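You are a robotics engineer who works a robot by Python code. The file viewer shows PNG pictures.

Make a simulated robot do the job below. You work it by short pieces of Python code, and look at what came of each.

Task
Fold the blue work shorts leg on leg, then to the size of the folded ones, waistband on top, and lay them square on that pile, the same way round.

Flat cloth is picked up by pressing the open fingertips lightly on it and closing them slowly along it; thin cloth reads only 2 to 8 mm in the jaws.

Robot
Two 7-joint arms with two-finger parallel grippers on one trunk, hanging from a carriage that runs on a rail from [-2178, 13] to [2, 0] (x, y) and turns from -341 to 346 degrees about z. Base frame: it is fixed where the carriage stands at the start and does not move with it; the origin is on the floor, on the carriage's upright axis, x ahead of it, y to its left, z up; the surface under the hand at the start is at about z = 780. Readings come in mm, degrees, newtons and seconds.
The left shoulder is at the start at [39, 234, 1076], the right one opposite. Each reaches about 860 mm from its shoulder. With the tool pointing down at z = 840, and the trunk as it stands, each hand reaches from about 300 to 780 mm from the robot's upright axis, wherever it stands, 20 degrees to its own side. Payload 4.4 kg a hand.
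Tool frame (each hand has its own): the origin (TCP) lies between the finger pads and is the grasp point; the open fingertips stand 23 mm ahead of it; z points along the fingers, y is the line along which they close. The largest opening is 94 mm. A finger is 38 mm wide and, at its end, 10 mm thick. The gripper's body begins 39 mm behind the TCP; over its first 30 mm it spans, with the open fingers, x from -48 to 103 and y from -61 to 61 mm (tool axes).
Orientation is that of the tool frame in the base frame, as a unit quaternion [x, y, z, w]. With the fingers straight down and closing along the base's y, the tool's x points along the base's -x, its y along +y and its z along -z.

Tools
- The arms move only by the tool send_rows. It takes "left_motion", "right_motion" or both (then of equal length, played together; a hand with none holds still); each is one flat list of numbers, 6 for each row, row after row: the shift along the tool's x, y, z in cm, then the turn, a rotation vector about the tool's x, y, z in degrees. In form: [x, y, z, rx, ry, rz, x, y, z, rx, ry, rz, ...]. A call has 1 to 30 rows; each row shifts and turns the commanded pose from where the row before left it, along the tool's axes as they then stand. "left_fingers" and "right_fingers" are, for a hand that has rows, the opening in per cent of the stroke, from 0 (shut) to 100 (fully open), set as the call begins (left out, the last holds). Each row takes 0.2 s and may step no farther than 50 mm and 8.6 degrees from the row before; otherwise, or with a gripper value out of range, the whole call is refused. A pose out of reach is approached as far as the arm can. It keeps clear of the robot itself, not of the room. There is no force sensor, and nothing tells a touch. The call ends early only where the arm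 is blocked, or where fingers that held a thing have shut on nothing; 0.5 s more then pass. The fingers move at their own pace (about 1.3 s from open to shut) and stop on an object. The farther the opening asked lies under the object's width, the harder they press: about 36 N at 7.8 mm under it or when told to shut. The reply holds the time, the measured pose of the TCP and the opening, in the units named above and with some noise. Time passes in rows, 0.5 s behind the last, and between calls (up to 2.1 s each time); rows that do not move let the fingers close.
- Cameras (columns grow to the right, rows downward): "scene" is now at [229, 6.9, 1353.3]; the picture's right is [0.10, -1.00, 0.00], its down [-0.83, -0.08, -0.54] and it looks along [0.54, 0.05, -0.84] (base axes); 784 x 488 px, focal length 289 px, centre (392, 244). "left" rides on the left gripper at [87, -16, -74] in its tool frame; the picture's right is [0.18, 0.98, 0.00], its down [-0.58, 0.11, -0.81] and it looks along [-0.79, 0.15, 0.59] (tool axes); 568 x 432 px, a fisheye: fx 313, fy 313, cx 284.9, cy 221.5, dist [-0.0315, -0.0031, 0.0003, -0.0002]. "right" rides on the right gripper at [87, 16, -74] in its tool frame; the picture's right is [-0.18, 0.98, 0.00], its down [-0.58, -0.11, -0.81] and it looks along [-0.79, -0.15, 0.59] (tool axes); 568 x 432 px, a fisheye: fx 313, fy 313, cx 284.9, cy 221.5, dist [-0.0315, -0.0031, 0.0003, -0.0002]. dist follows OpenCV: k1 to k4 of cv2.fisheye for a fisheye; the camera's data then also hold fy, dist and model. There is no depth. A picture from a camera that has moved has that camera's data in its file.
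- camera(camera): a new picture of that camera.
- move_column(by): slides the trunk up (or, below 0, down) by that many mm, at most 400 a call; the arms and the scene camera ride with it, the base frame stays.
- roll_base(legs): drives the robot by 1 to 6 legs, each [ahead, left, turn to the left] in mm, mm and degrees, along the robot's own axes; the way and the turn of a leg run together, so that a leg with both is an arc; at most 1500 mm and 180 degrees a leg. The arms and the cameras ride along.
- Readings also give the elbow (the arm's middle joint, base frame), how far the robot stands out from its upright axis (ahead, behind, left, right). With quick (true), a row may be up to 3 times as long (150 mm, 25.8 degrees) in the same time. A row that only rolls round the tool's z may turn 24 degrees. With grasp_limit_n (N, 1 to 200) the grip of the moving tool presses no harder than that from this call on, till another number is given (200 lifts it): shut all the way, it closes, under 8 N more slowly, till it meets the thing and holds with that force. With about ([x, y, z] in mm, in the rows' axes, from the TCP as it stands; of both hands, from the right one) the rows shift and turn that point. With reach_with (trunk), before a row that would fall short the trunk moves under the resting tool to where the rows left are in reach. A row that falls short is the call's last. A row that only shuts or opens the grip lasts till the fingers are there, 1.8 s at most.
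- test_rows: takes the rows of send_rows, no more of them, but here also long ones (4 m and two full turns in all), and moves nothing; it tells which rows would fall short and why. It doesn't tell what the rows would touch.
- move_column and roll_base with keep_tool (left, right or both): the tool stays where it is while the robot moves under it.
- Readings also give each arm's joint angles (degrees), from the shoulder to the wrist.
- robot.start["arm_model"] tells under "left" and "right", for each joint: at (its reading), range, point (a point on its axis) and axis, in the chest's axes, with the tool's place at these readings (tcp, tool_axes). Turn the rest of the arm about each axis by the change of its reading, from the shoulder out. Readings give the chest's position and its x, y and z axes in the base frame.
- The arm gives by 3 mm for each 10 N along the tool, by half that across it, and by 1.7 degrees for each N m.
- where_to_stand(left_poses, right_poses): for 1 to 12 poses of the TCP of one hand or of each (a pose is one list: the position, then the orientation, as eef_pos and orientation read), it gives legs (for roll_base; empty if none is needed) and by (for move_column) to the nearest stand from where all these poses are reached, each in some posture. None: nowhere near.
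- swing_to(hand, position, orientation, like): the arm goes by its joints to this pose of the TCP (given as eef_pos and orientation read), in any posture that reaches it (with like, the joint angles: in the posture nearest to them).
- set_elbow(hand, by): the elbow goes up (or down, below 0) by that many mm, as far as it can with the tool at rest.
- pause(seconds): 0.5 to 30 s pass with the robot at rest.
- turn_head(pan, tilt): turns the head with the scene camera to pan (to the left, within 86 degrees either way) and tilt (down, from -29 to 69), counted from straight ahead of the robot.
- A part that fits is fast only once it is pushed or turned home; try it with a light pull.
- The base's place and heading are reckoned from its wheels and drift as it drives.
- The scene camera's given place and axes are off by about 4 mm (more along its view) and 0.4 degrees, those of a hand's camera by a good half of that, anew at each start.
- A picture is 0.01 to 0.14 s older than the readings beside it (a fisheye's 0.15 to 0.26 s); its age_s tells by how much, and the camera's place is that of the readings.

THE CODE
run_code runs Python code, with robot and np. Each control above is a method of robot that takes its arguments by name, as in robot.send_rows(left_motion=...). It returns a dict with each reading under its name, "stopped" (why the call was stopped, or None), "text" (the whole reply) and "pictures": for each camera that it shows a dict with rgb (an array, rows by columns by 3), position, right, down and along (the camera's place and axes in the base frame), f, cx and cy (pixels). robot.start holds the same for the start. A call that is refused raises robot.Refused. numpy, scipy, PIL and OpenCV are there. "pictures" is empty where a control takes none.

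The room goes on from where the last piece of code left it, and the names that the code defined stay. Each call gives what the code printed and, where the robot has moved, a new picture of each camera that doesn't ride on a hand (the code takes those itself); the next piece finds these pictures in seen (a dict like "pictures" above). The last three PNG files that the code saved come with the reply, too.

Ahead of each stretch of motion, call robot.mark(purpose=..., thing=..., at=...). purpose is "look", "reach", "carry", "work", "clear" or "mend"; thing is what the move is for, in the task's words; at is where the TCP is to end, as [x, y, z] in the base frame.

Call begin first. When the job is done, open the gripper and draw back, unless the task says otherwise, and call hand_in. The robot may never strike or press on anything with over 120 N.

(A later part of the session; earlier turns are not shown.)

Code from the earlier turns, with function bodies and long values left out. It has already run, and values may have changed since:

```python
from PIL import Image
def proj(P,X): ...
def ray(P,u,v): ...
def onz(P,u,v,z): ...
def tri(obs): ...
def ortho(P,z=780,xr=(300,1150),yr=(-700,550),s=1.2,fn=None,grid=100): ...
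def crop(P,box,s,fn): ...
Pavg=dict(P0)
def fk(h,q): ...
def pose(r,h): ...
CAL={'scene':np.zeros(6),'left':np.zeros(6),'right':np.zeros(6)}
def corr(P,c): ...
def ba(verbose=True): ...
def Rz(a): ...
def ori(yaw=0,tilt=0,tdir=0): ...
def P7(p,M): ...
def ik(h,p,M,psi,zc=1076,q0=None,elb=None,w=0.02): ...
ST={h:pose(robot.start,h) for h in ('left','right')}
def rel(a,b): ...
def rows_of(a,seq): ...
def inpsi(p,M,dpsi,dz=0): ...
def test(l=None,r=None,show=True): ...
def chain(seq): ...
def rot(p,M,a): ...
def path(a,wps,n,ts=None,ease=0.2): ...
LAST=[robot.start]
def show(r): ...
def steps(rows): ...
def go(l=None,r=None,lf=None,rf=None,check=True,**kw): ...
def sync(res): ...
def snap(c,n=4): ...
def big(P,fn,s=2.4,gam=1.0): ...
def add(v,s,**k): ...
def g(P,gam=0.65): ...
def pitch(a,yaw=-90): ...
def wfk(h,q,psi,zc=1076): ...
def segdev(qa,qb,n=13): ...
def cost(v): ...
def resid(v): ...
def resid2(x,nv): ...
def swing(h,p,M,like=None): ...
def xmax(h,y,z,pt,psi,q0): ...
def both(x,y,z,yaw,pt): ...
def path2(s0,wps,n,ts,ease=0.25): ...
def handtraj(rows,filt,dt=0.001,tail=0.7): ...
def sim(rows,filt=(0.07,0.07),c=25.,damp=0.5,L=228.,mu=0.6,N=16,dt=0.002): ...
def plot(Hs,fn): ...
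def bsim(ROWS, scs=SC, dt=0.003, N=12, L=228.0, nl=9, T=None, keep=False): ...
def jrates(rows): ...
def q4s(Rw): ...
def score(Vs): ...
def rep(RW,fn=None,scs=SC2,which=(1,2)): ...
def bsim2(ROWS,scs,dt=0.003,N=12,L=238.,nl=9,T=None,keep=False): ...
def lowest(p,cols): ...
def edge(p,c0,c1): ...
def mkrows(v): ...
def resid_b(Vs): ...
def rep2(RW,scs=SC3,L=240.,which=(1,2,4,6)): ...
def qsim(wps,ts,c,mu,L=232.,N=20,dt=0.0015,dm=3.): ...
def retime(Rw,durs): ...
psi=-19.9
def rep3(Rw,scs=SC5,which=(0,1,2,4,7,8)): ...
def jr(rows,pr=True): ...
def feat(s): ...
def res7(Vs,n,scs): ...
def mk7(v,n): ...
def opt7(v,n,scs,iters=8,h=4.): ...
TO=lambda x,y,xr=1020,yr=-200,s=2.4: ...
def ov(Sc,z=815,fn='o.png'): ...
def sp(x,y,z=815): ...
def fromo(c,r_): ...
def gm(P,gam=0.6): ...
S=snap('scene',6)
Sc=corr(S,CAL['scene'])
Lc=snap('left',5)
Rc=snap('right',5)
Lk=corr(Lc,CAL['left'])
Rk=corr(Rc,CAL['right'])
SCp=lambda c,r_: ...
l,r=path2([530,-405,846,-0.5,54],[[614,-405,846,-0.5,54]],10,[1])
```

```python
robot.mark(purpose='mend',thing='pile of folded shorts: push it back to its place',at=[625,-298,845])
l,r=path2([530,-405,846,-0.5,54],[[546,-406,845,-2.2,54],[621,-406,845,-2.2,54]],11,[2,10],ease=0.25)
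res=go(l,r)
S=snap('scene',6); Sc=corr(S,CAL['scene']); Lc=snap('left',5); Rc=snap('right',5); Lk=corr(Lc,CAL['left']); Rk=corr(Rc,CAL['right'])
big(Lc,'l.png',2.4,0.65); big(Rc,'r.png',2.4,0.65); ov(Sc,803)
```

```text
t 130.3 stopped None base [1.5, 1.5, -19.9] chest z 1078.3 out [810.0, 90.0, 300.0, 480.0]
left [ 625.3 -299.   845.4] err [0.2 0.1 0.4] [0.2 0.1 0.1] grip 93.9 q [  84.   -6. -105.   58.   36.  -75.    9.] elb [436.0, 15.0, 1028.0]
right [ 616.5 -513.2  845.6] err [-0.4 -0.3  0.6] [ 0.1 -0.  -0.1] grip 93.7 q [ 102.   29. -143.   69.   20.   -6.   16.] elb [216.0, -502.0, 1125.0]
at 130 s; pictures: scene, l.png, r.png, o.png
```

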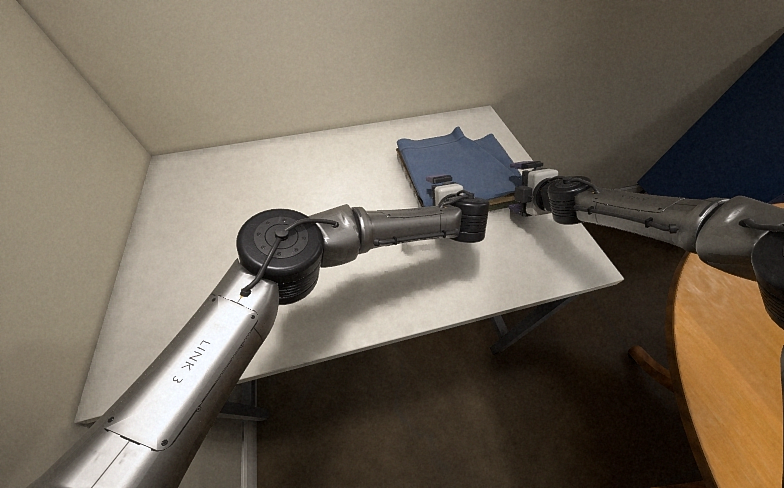

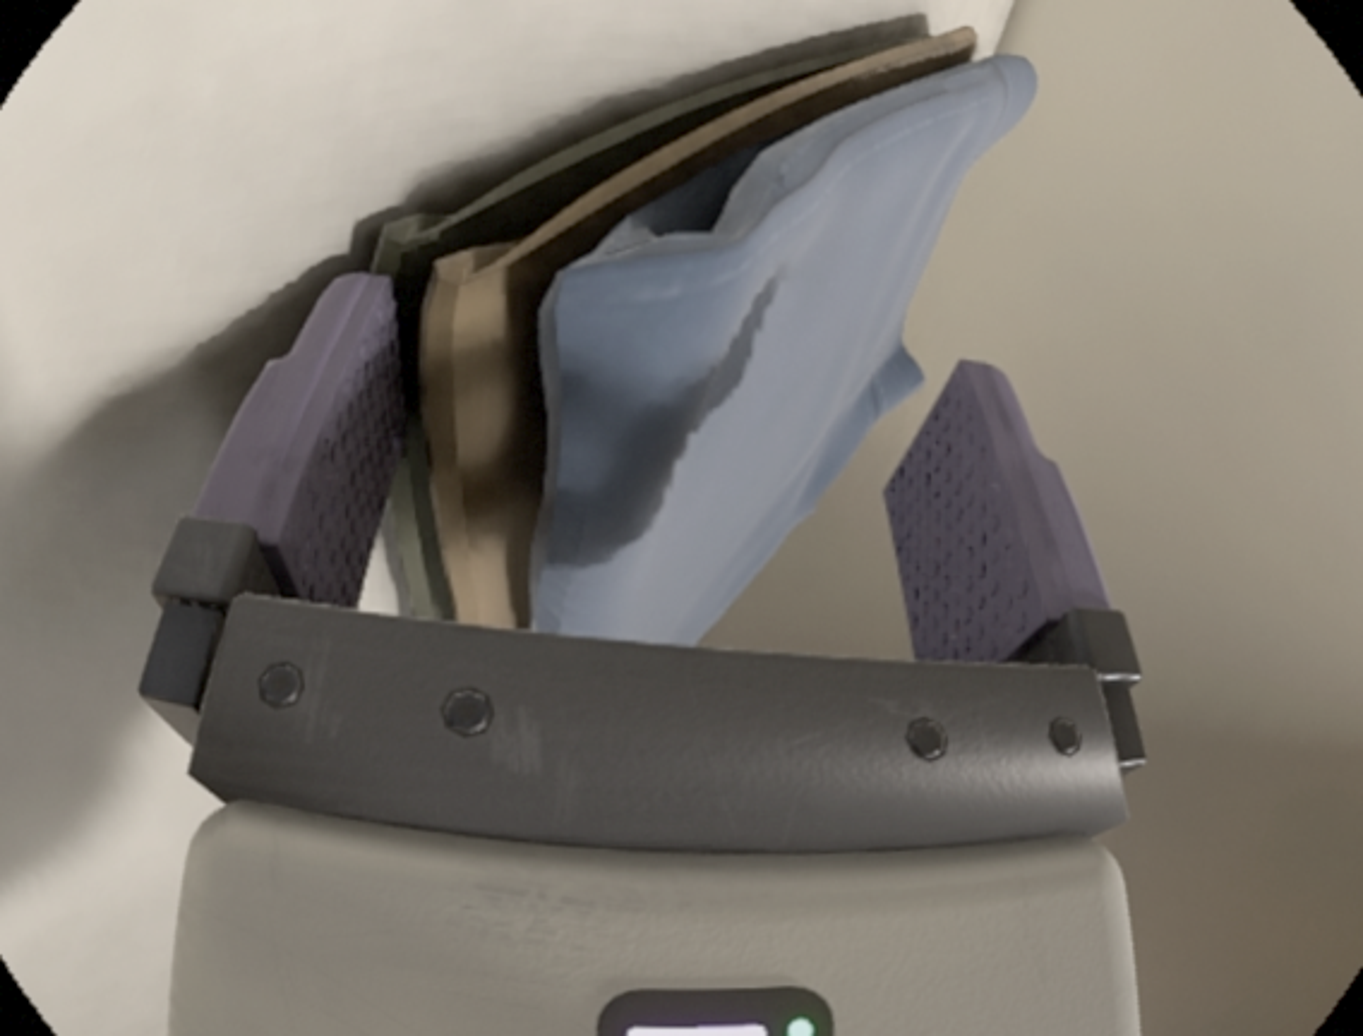

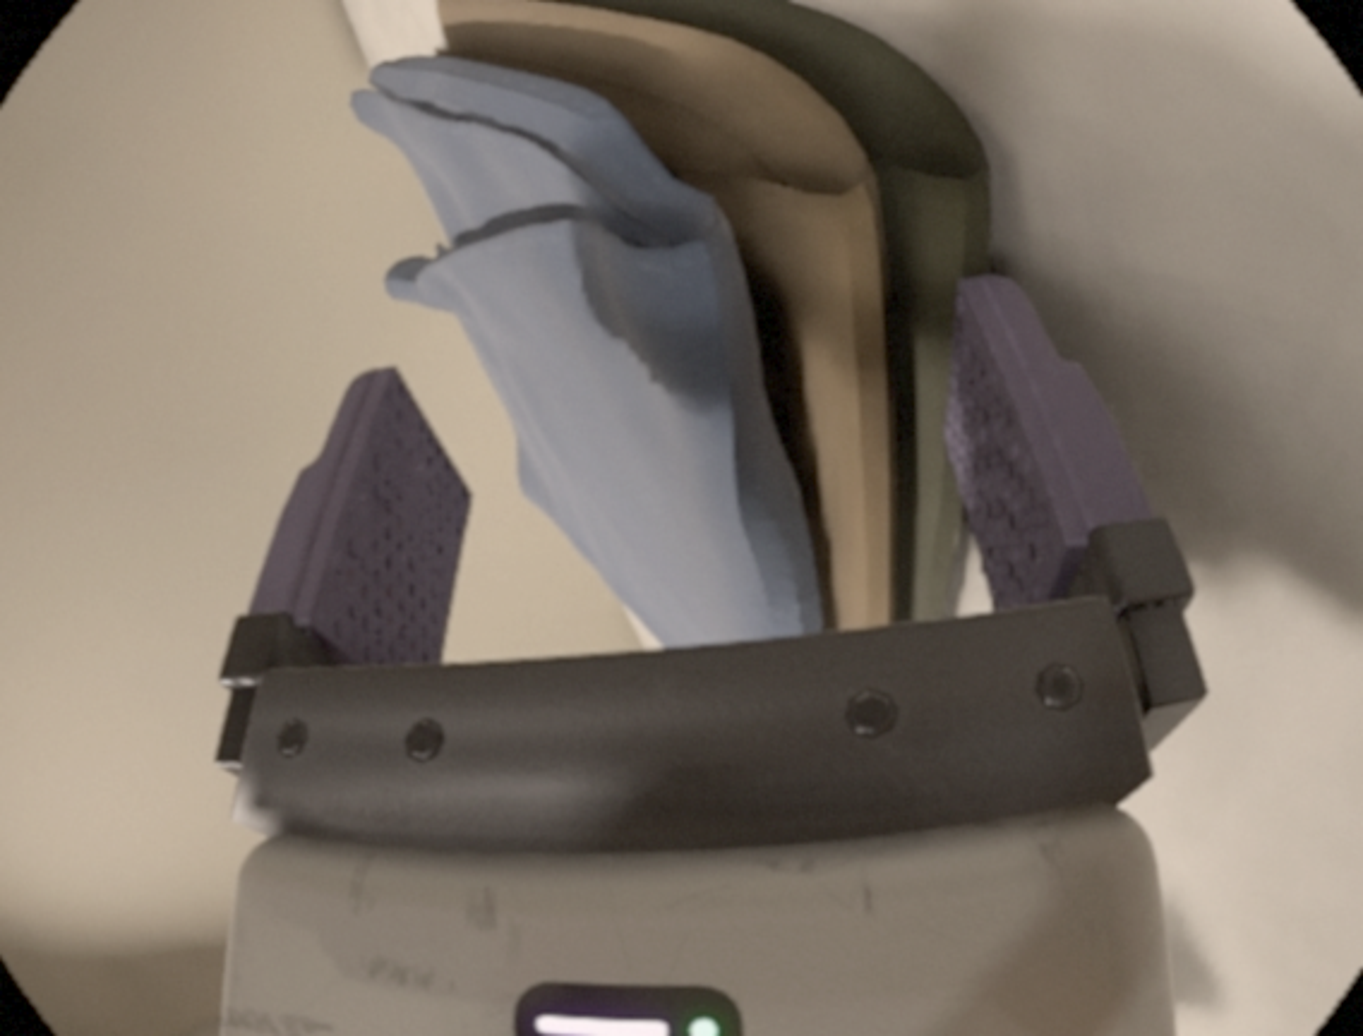

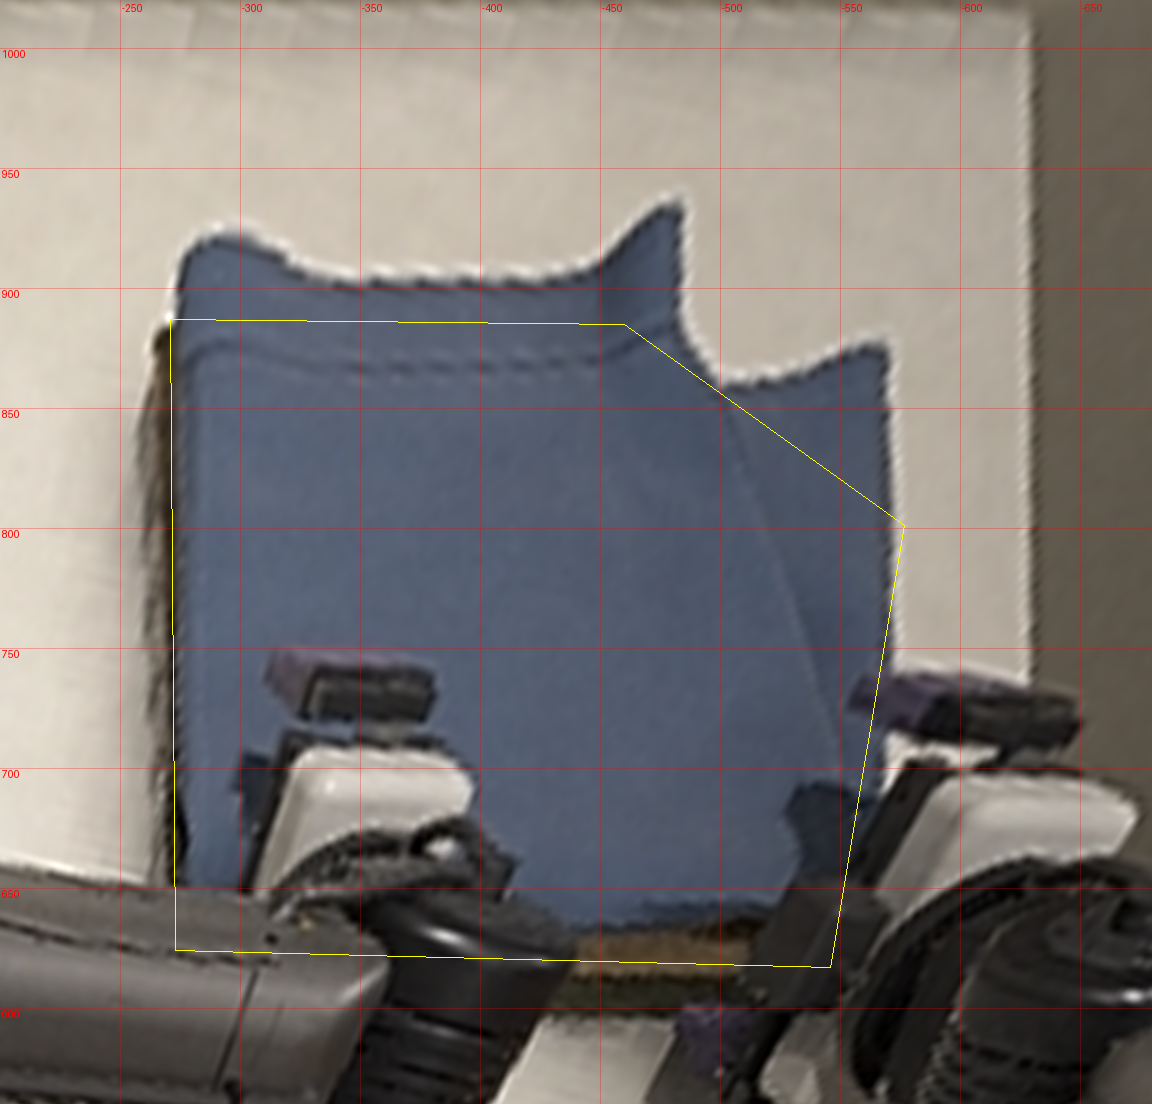

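```python
st=robot.start['pictures']
print(st.keys())
Pa=Pavg if isinstance(Pavg,dict) else st['scene']
im1=ortho(corr(st['scene'],CAL['scene']),782,(380,1000),(-350,400),1.8,'a.png',0)
ims=[crop(gm(Lc),(340,110,420,200),7,'t.png'),crop(gm(Rc),(135,70,225,160),7,'t.png'),crop(gm(S,0.8),(435,115,485,160),14,'t.png')]
W_=sum(i.width for i in ims); im=Image.new('RGB',(W_,630)); x=0
for i in ims: im.paste(i,(x,0)); x+=i.width
im.save('b.png')
im=Image.new('RGB',(568*2,432)); im.paste(Image.fromarray(st['left']['rgb']),(0,0)); im.paste(Image.fromarray(st['right']['rgb']),(568,0)); im.resize((1704,648)).save('h.png')
```

```text
dict_keys(['scene', 'right', 'left'])
at 130 s; pictures: t.png, b.png, h.png
```

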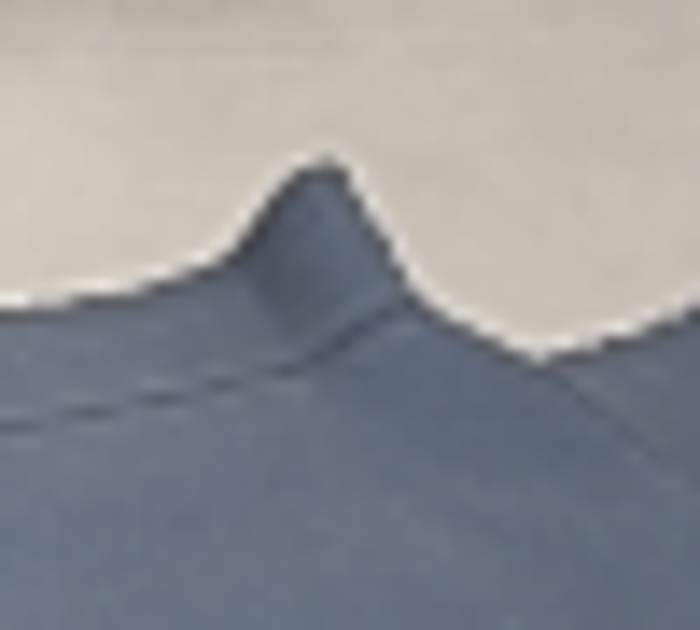

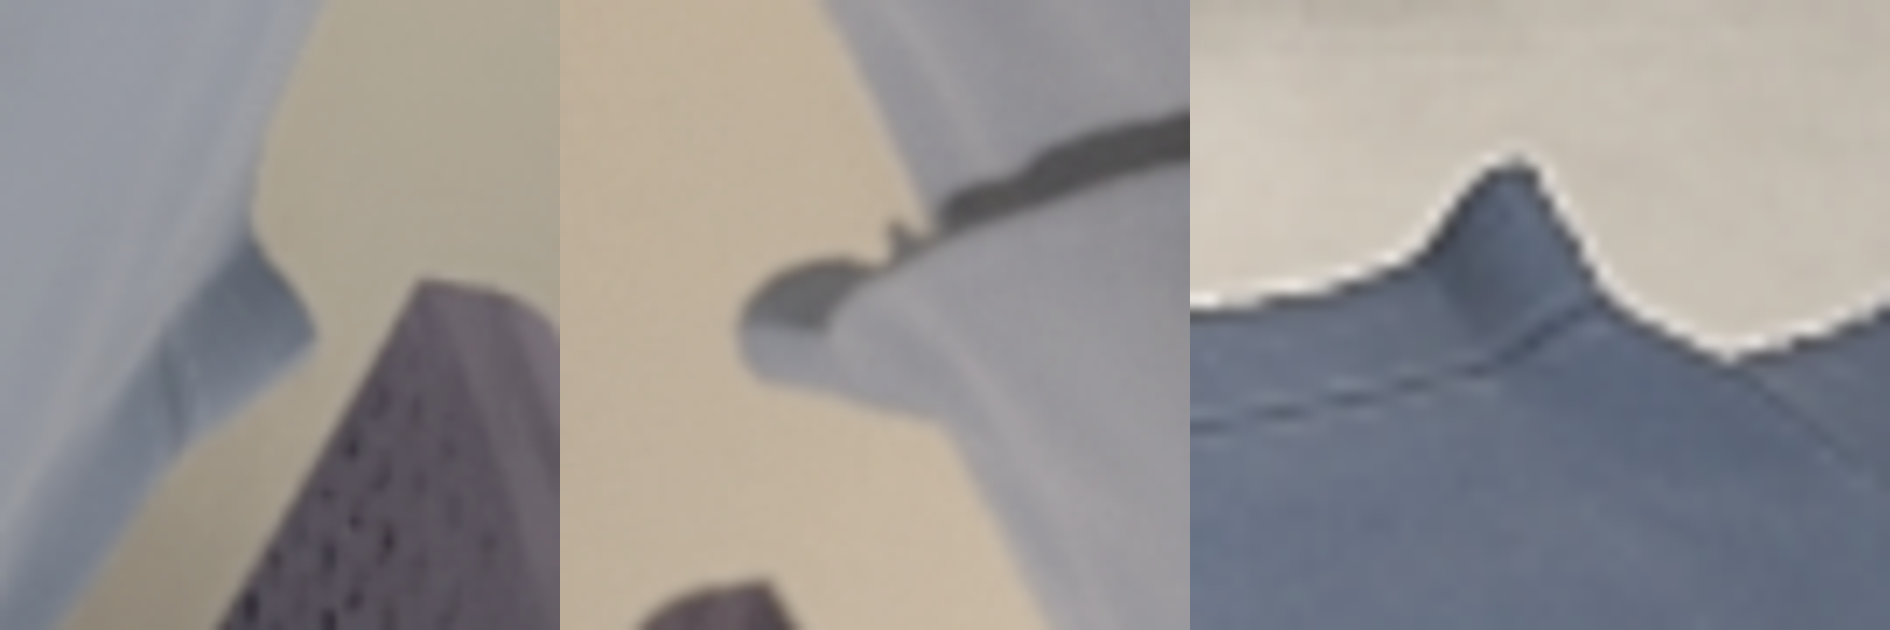

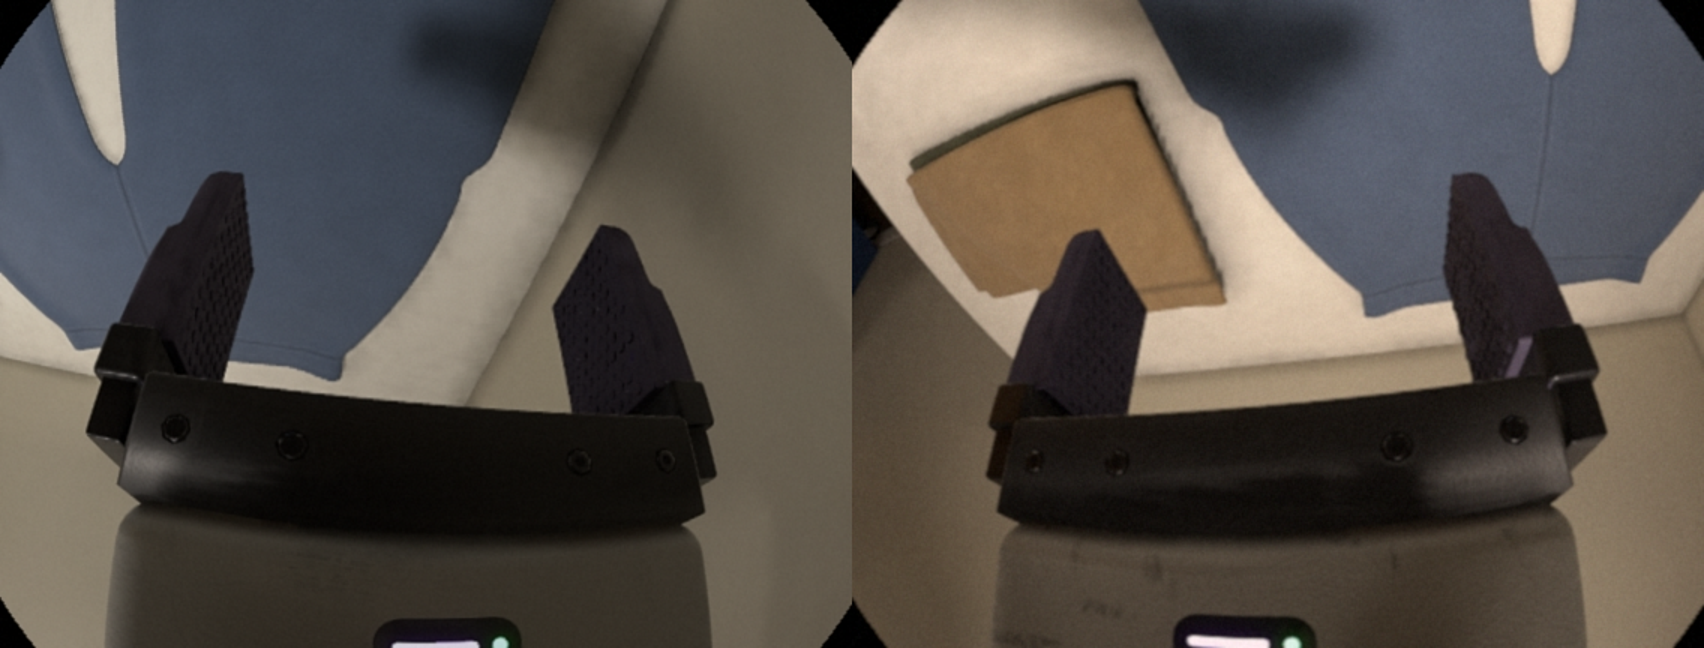

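```python
a,b=ST['left'],ST['right']
Lend=(np.array([490.,-190,930]),ori(-92,50,-2)); Rend=(np.array([480.,-520,925]),ori(88,56,-2))
l=path(a,[(a[0]+[-40,6,5],a[1]),Lend],8,ts=[1,3.2],ease=0.3); r=path(b,[(b[0]+[-40,0,5],b[1]),Rend],8,ts=[1,3.2],ease=0.3)
print([p[0].round() for p in l]); print(steps(rows_of(a,l)),steps(rows_of(b,r)))
for h,sq in (('left',l),('right',r)):
    q=np.array(LAST[-1][h+'_joint angles'])
    for p,M in sq:
        q,e,el,wr=ik(h,p+[1.3,0,0],M,psi,zc=1078,q0=q,w=0.3)
    print(h,q.round(),round(e,1),el.round())
robot.mark(purpose='clear',thing='pile with the blue work shorts',at=[490,-190,930])
res=go(l,r)
S=snap('scene',8); Sc=corr(S,CAL['scene']); Lc=snap('left',5); Rc=snap('right',5); Lk=corr(Lc,CAL['left']); Rk=corr(Rc,CAL['right'])
im=Image.new('RGB',(568*2,432)); im.paste(Image.fromarray(gm(Lc,0.7)['rgb']),(0,0)); im.paste(Image.fromarray(gm(Rc,0.7)['rgb']),(568,0)); im.resize((1988,756),Image.BICUBIC).save('h.png')
crop(gm(S,0.8),(380,110,560,235),8,'c.png'); ov(Sc,818)
```

```text
[array([ 618., -299.,  845.]), array([ 602., -297.,  847.]), array([ 581., -292.,  851.]), array([ 560., -280.,  860.]), array([ 538., -259.,  877.]), array([ 516., -230.,  899.]), array([ 498., -203.,  920.]), array([ 490., -190.,  930.])]
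(np.float64(42.74388469607502), np.float64(1.1299988423993272)) (np.float64(30.945525503709), np.float64(0.5671089493733001))
left [  92.   11. -100.  107.   44. -102.   23.] 0.1 [ 482.  116. 1087.]
right [ 122.   51. -147.  103.   21.  -17.    5.] 0.8 [  76. -573. 1188.]
t 132.4 stopped None base [1.5, 1.6, -19.9] chest z 1077.7 out [680.0, 90.0, 340.0, 610.0]
left [ 489.9 -189.6  930.8] err [-0.1  0.4  0.8] [ 0.3 -0.1  0.1] grip 93.9 q [  92.   11. -100.  107.   44. -102.   23.] elb [481.0, 115.0, 1088.0]
right [ 479.6 -520.4  925.6] err [-0.4 -0.4  0.6] [-0.1  0.3 -0.1] grip 93.9 q [ 117.   55. -138.  103.   35.  -20.  -13.] elb [61.0, -584.0, 1163.0]
at 132 s; pictures: scene, h.png, c.png, o.png
```

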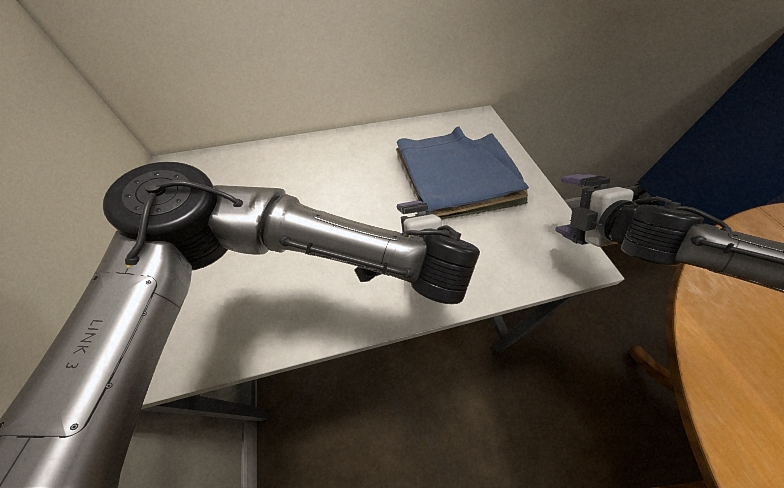

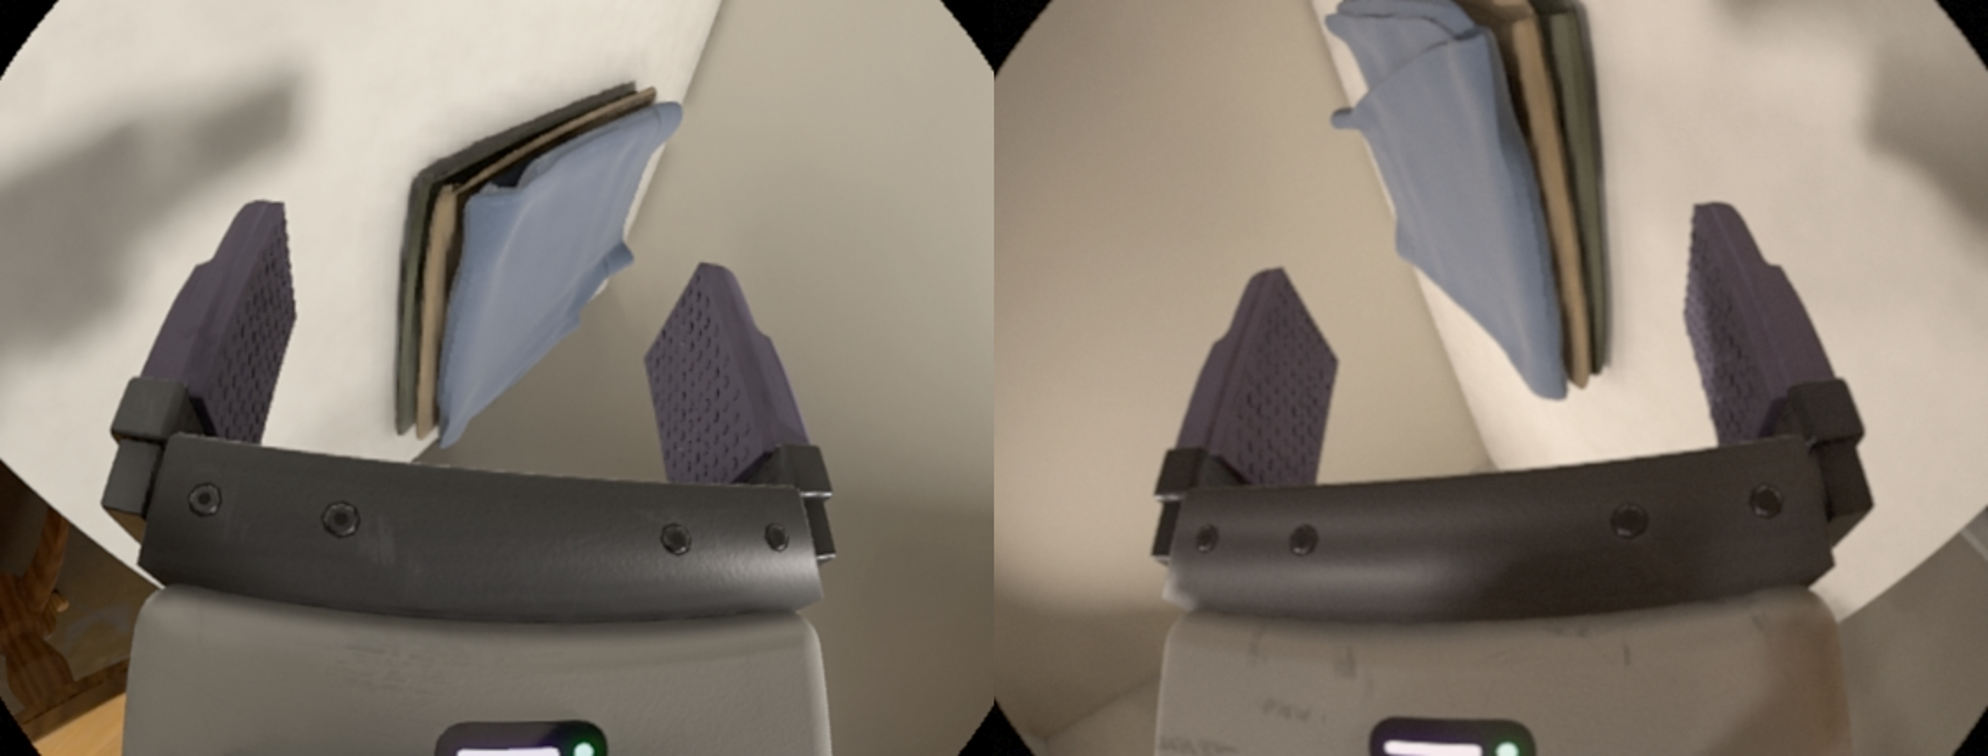

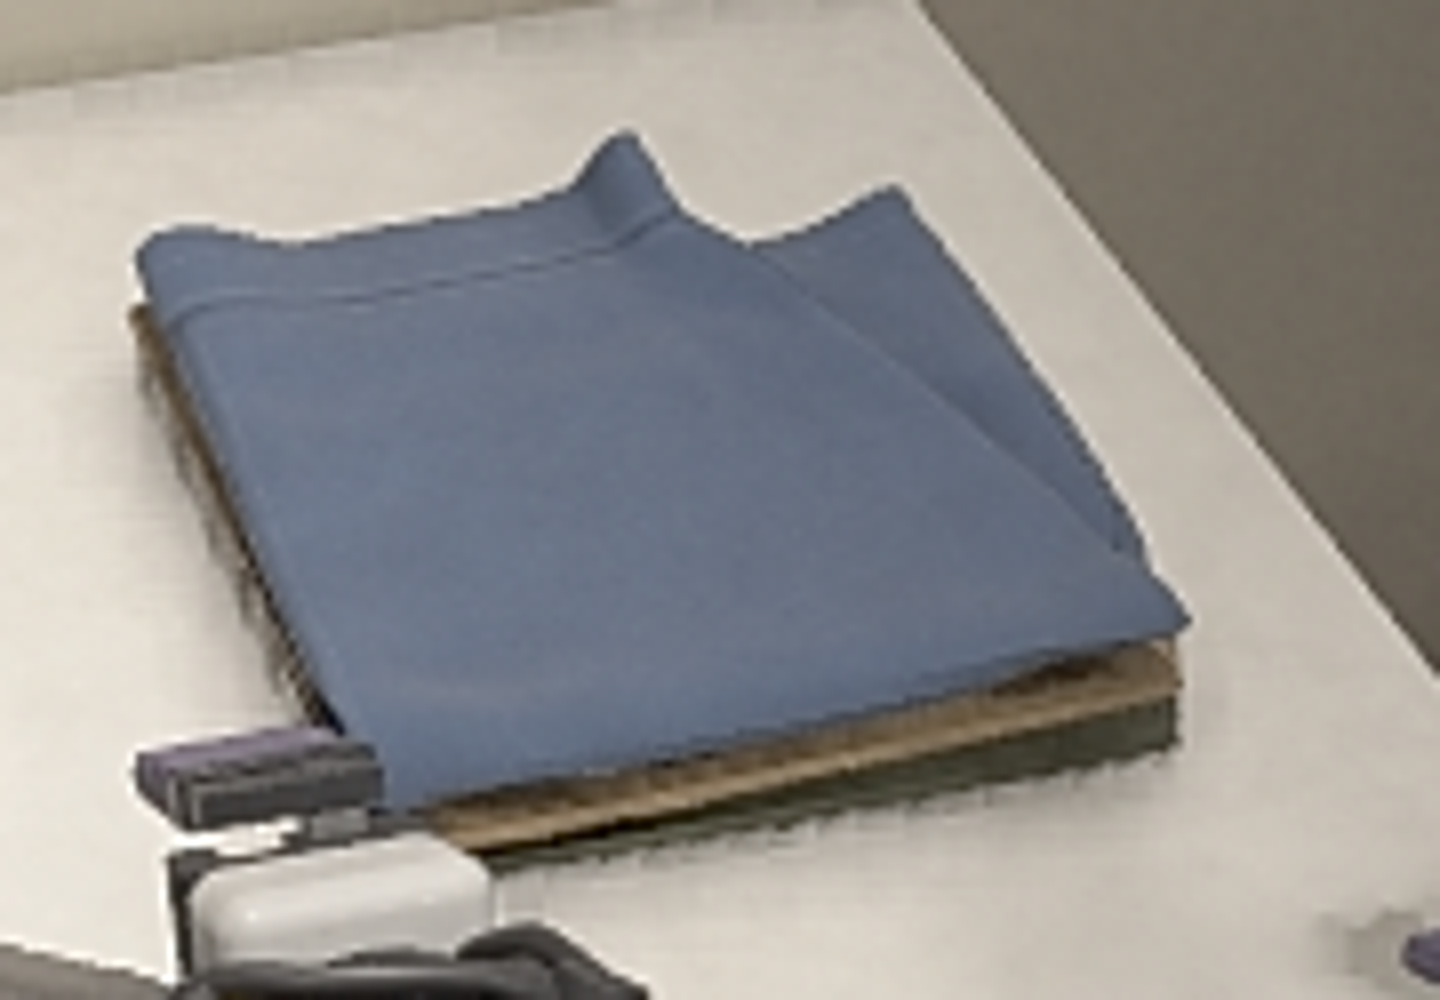

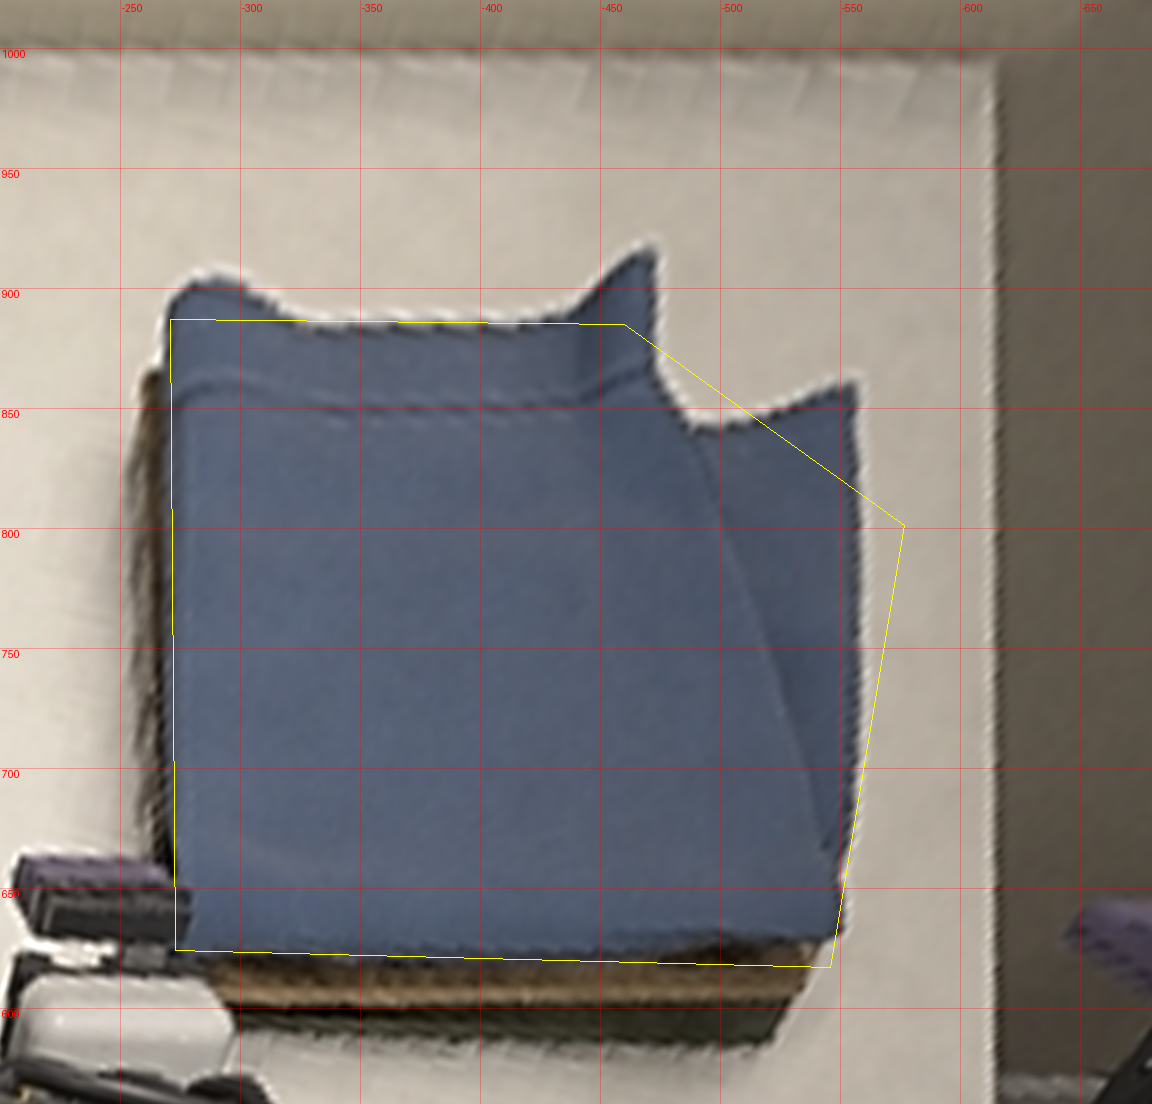

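```python
S=snap('scene',6); Sc=corr(S,CAL['scene'])
CP=lambda c,r_:(380+c/8,110+r_/8)
Lp_=lambda u,v:(Lk,u/1.75,v/1.75); Rp_=lambda u,v:(Rk,(u-994)/1.75,v/1.75)
def sh(nm,obs):
    X,e=tri(obs); print(nm,X.round(),'px err',np.abs(e).max())
    return X
tfl=sh('tan far-left (was 887,-271)',[(Sc,*CP(133,310)),Lp_(654,90)])
tnr=sh('tan near-right (was 617,-546)',[(Sc,*CP(1180,682)),Lp_(423,438)])
tnl=sh('tan near-left (was 624,-273)',[Lp_(447,187),Rp_(1580,386)])
bnl=sh('blue near-left',[Lp_(470,197),Rp_(1558,398)])
bnr=sh('blue near-right',[(Sc,*CP(1190,622)),Lp_(448,445)])
bfl=sh('blue far-left',[(Sc,*CP(138,255)),Lp_(676,104)])
bfr=sh('blue waist right corner',[(Sc,*CP(627,130)),Lp_(633,261),Rp_(1332,120)])
print('blue length',(bfl-bnl)[:2].round(),'tan length',(tfl-tnl)[:2].round(),'blue width',(bnr-bnl)[:2].round(),'tan width',(tnr-tnl)[:2].round())
crop(gm(S,0.8),(380,110,560,235),8,'c.png')
```

```text
tan far-left (was 887,-271) [ 878. -265.  805.] px err 1.0
tan near-right (was 617,-546) [ 620. -545.  806.] px err 1.8
tan near-left (was 624,-273) [ 622. -271.  807.] px err 1.8
blue near-left [ 624. -270.  825.] px err 4.1
blue near-right [ 628. -543.  828.] px err 2.8
blue far-left [ 878. -267.  828.] px err 0.9
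blue waist right corner [ 881. -450.  847.] px err 1.2
blue length [254.   3.] tan length [256.   6.] blue width [   4. -273.] tan width [  -2. -274.]
at 132 s; pictures: c.png
```

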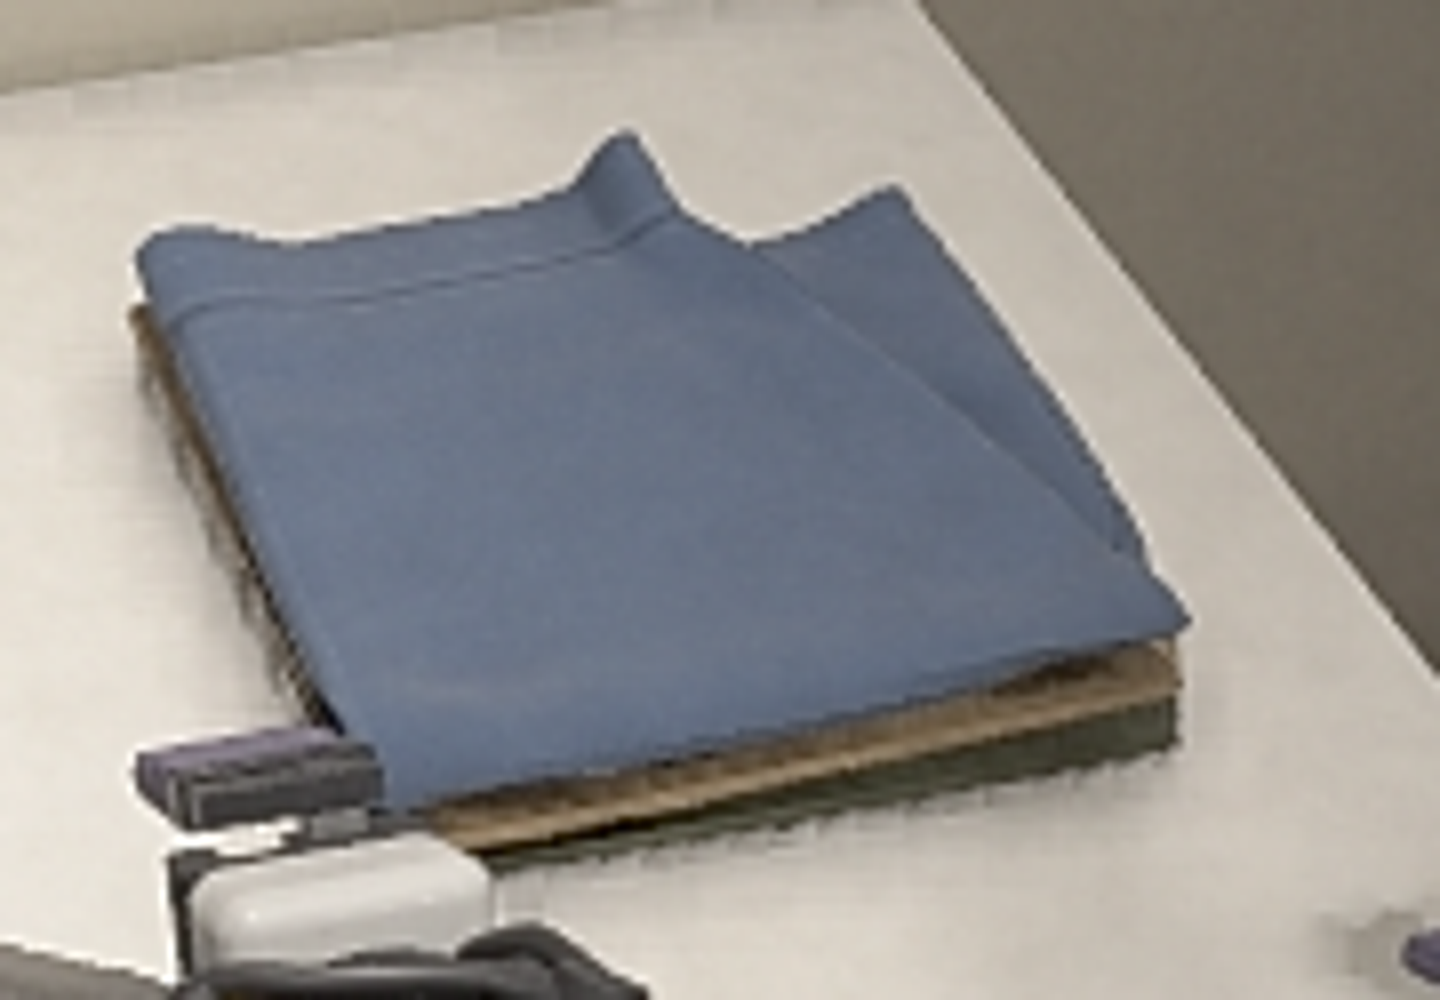

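Request:
hand_in()

```text
Handed in.
```

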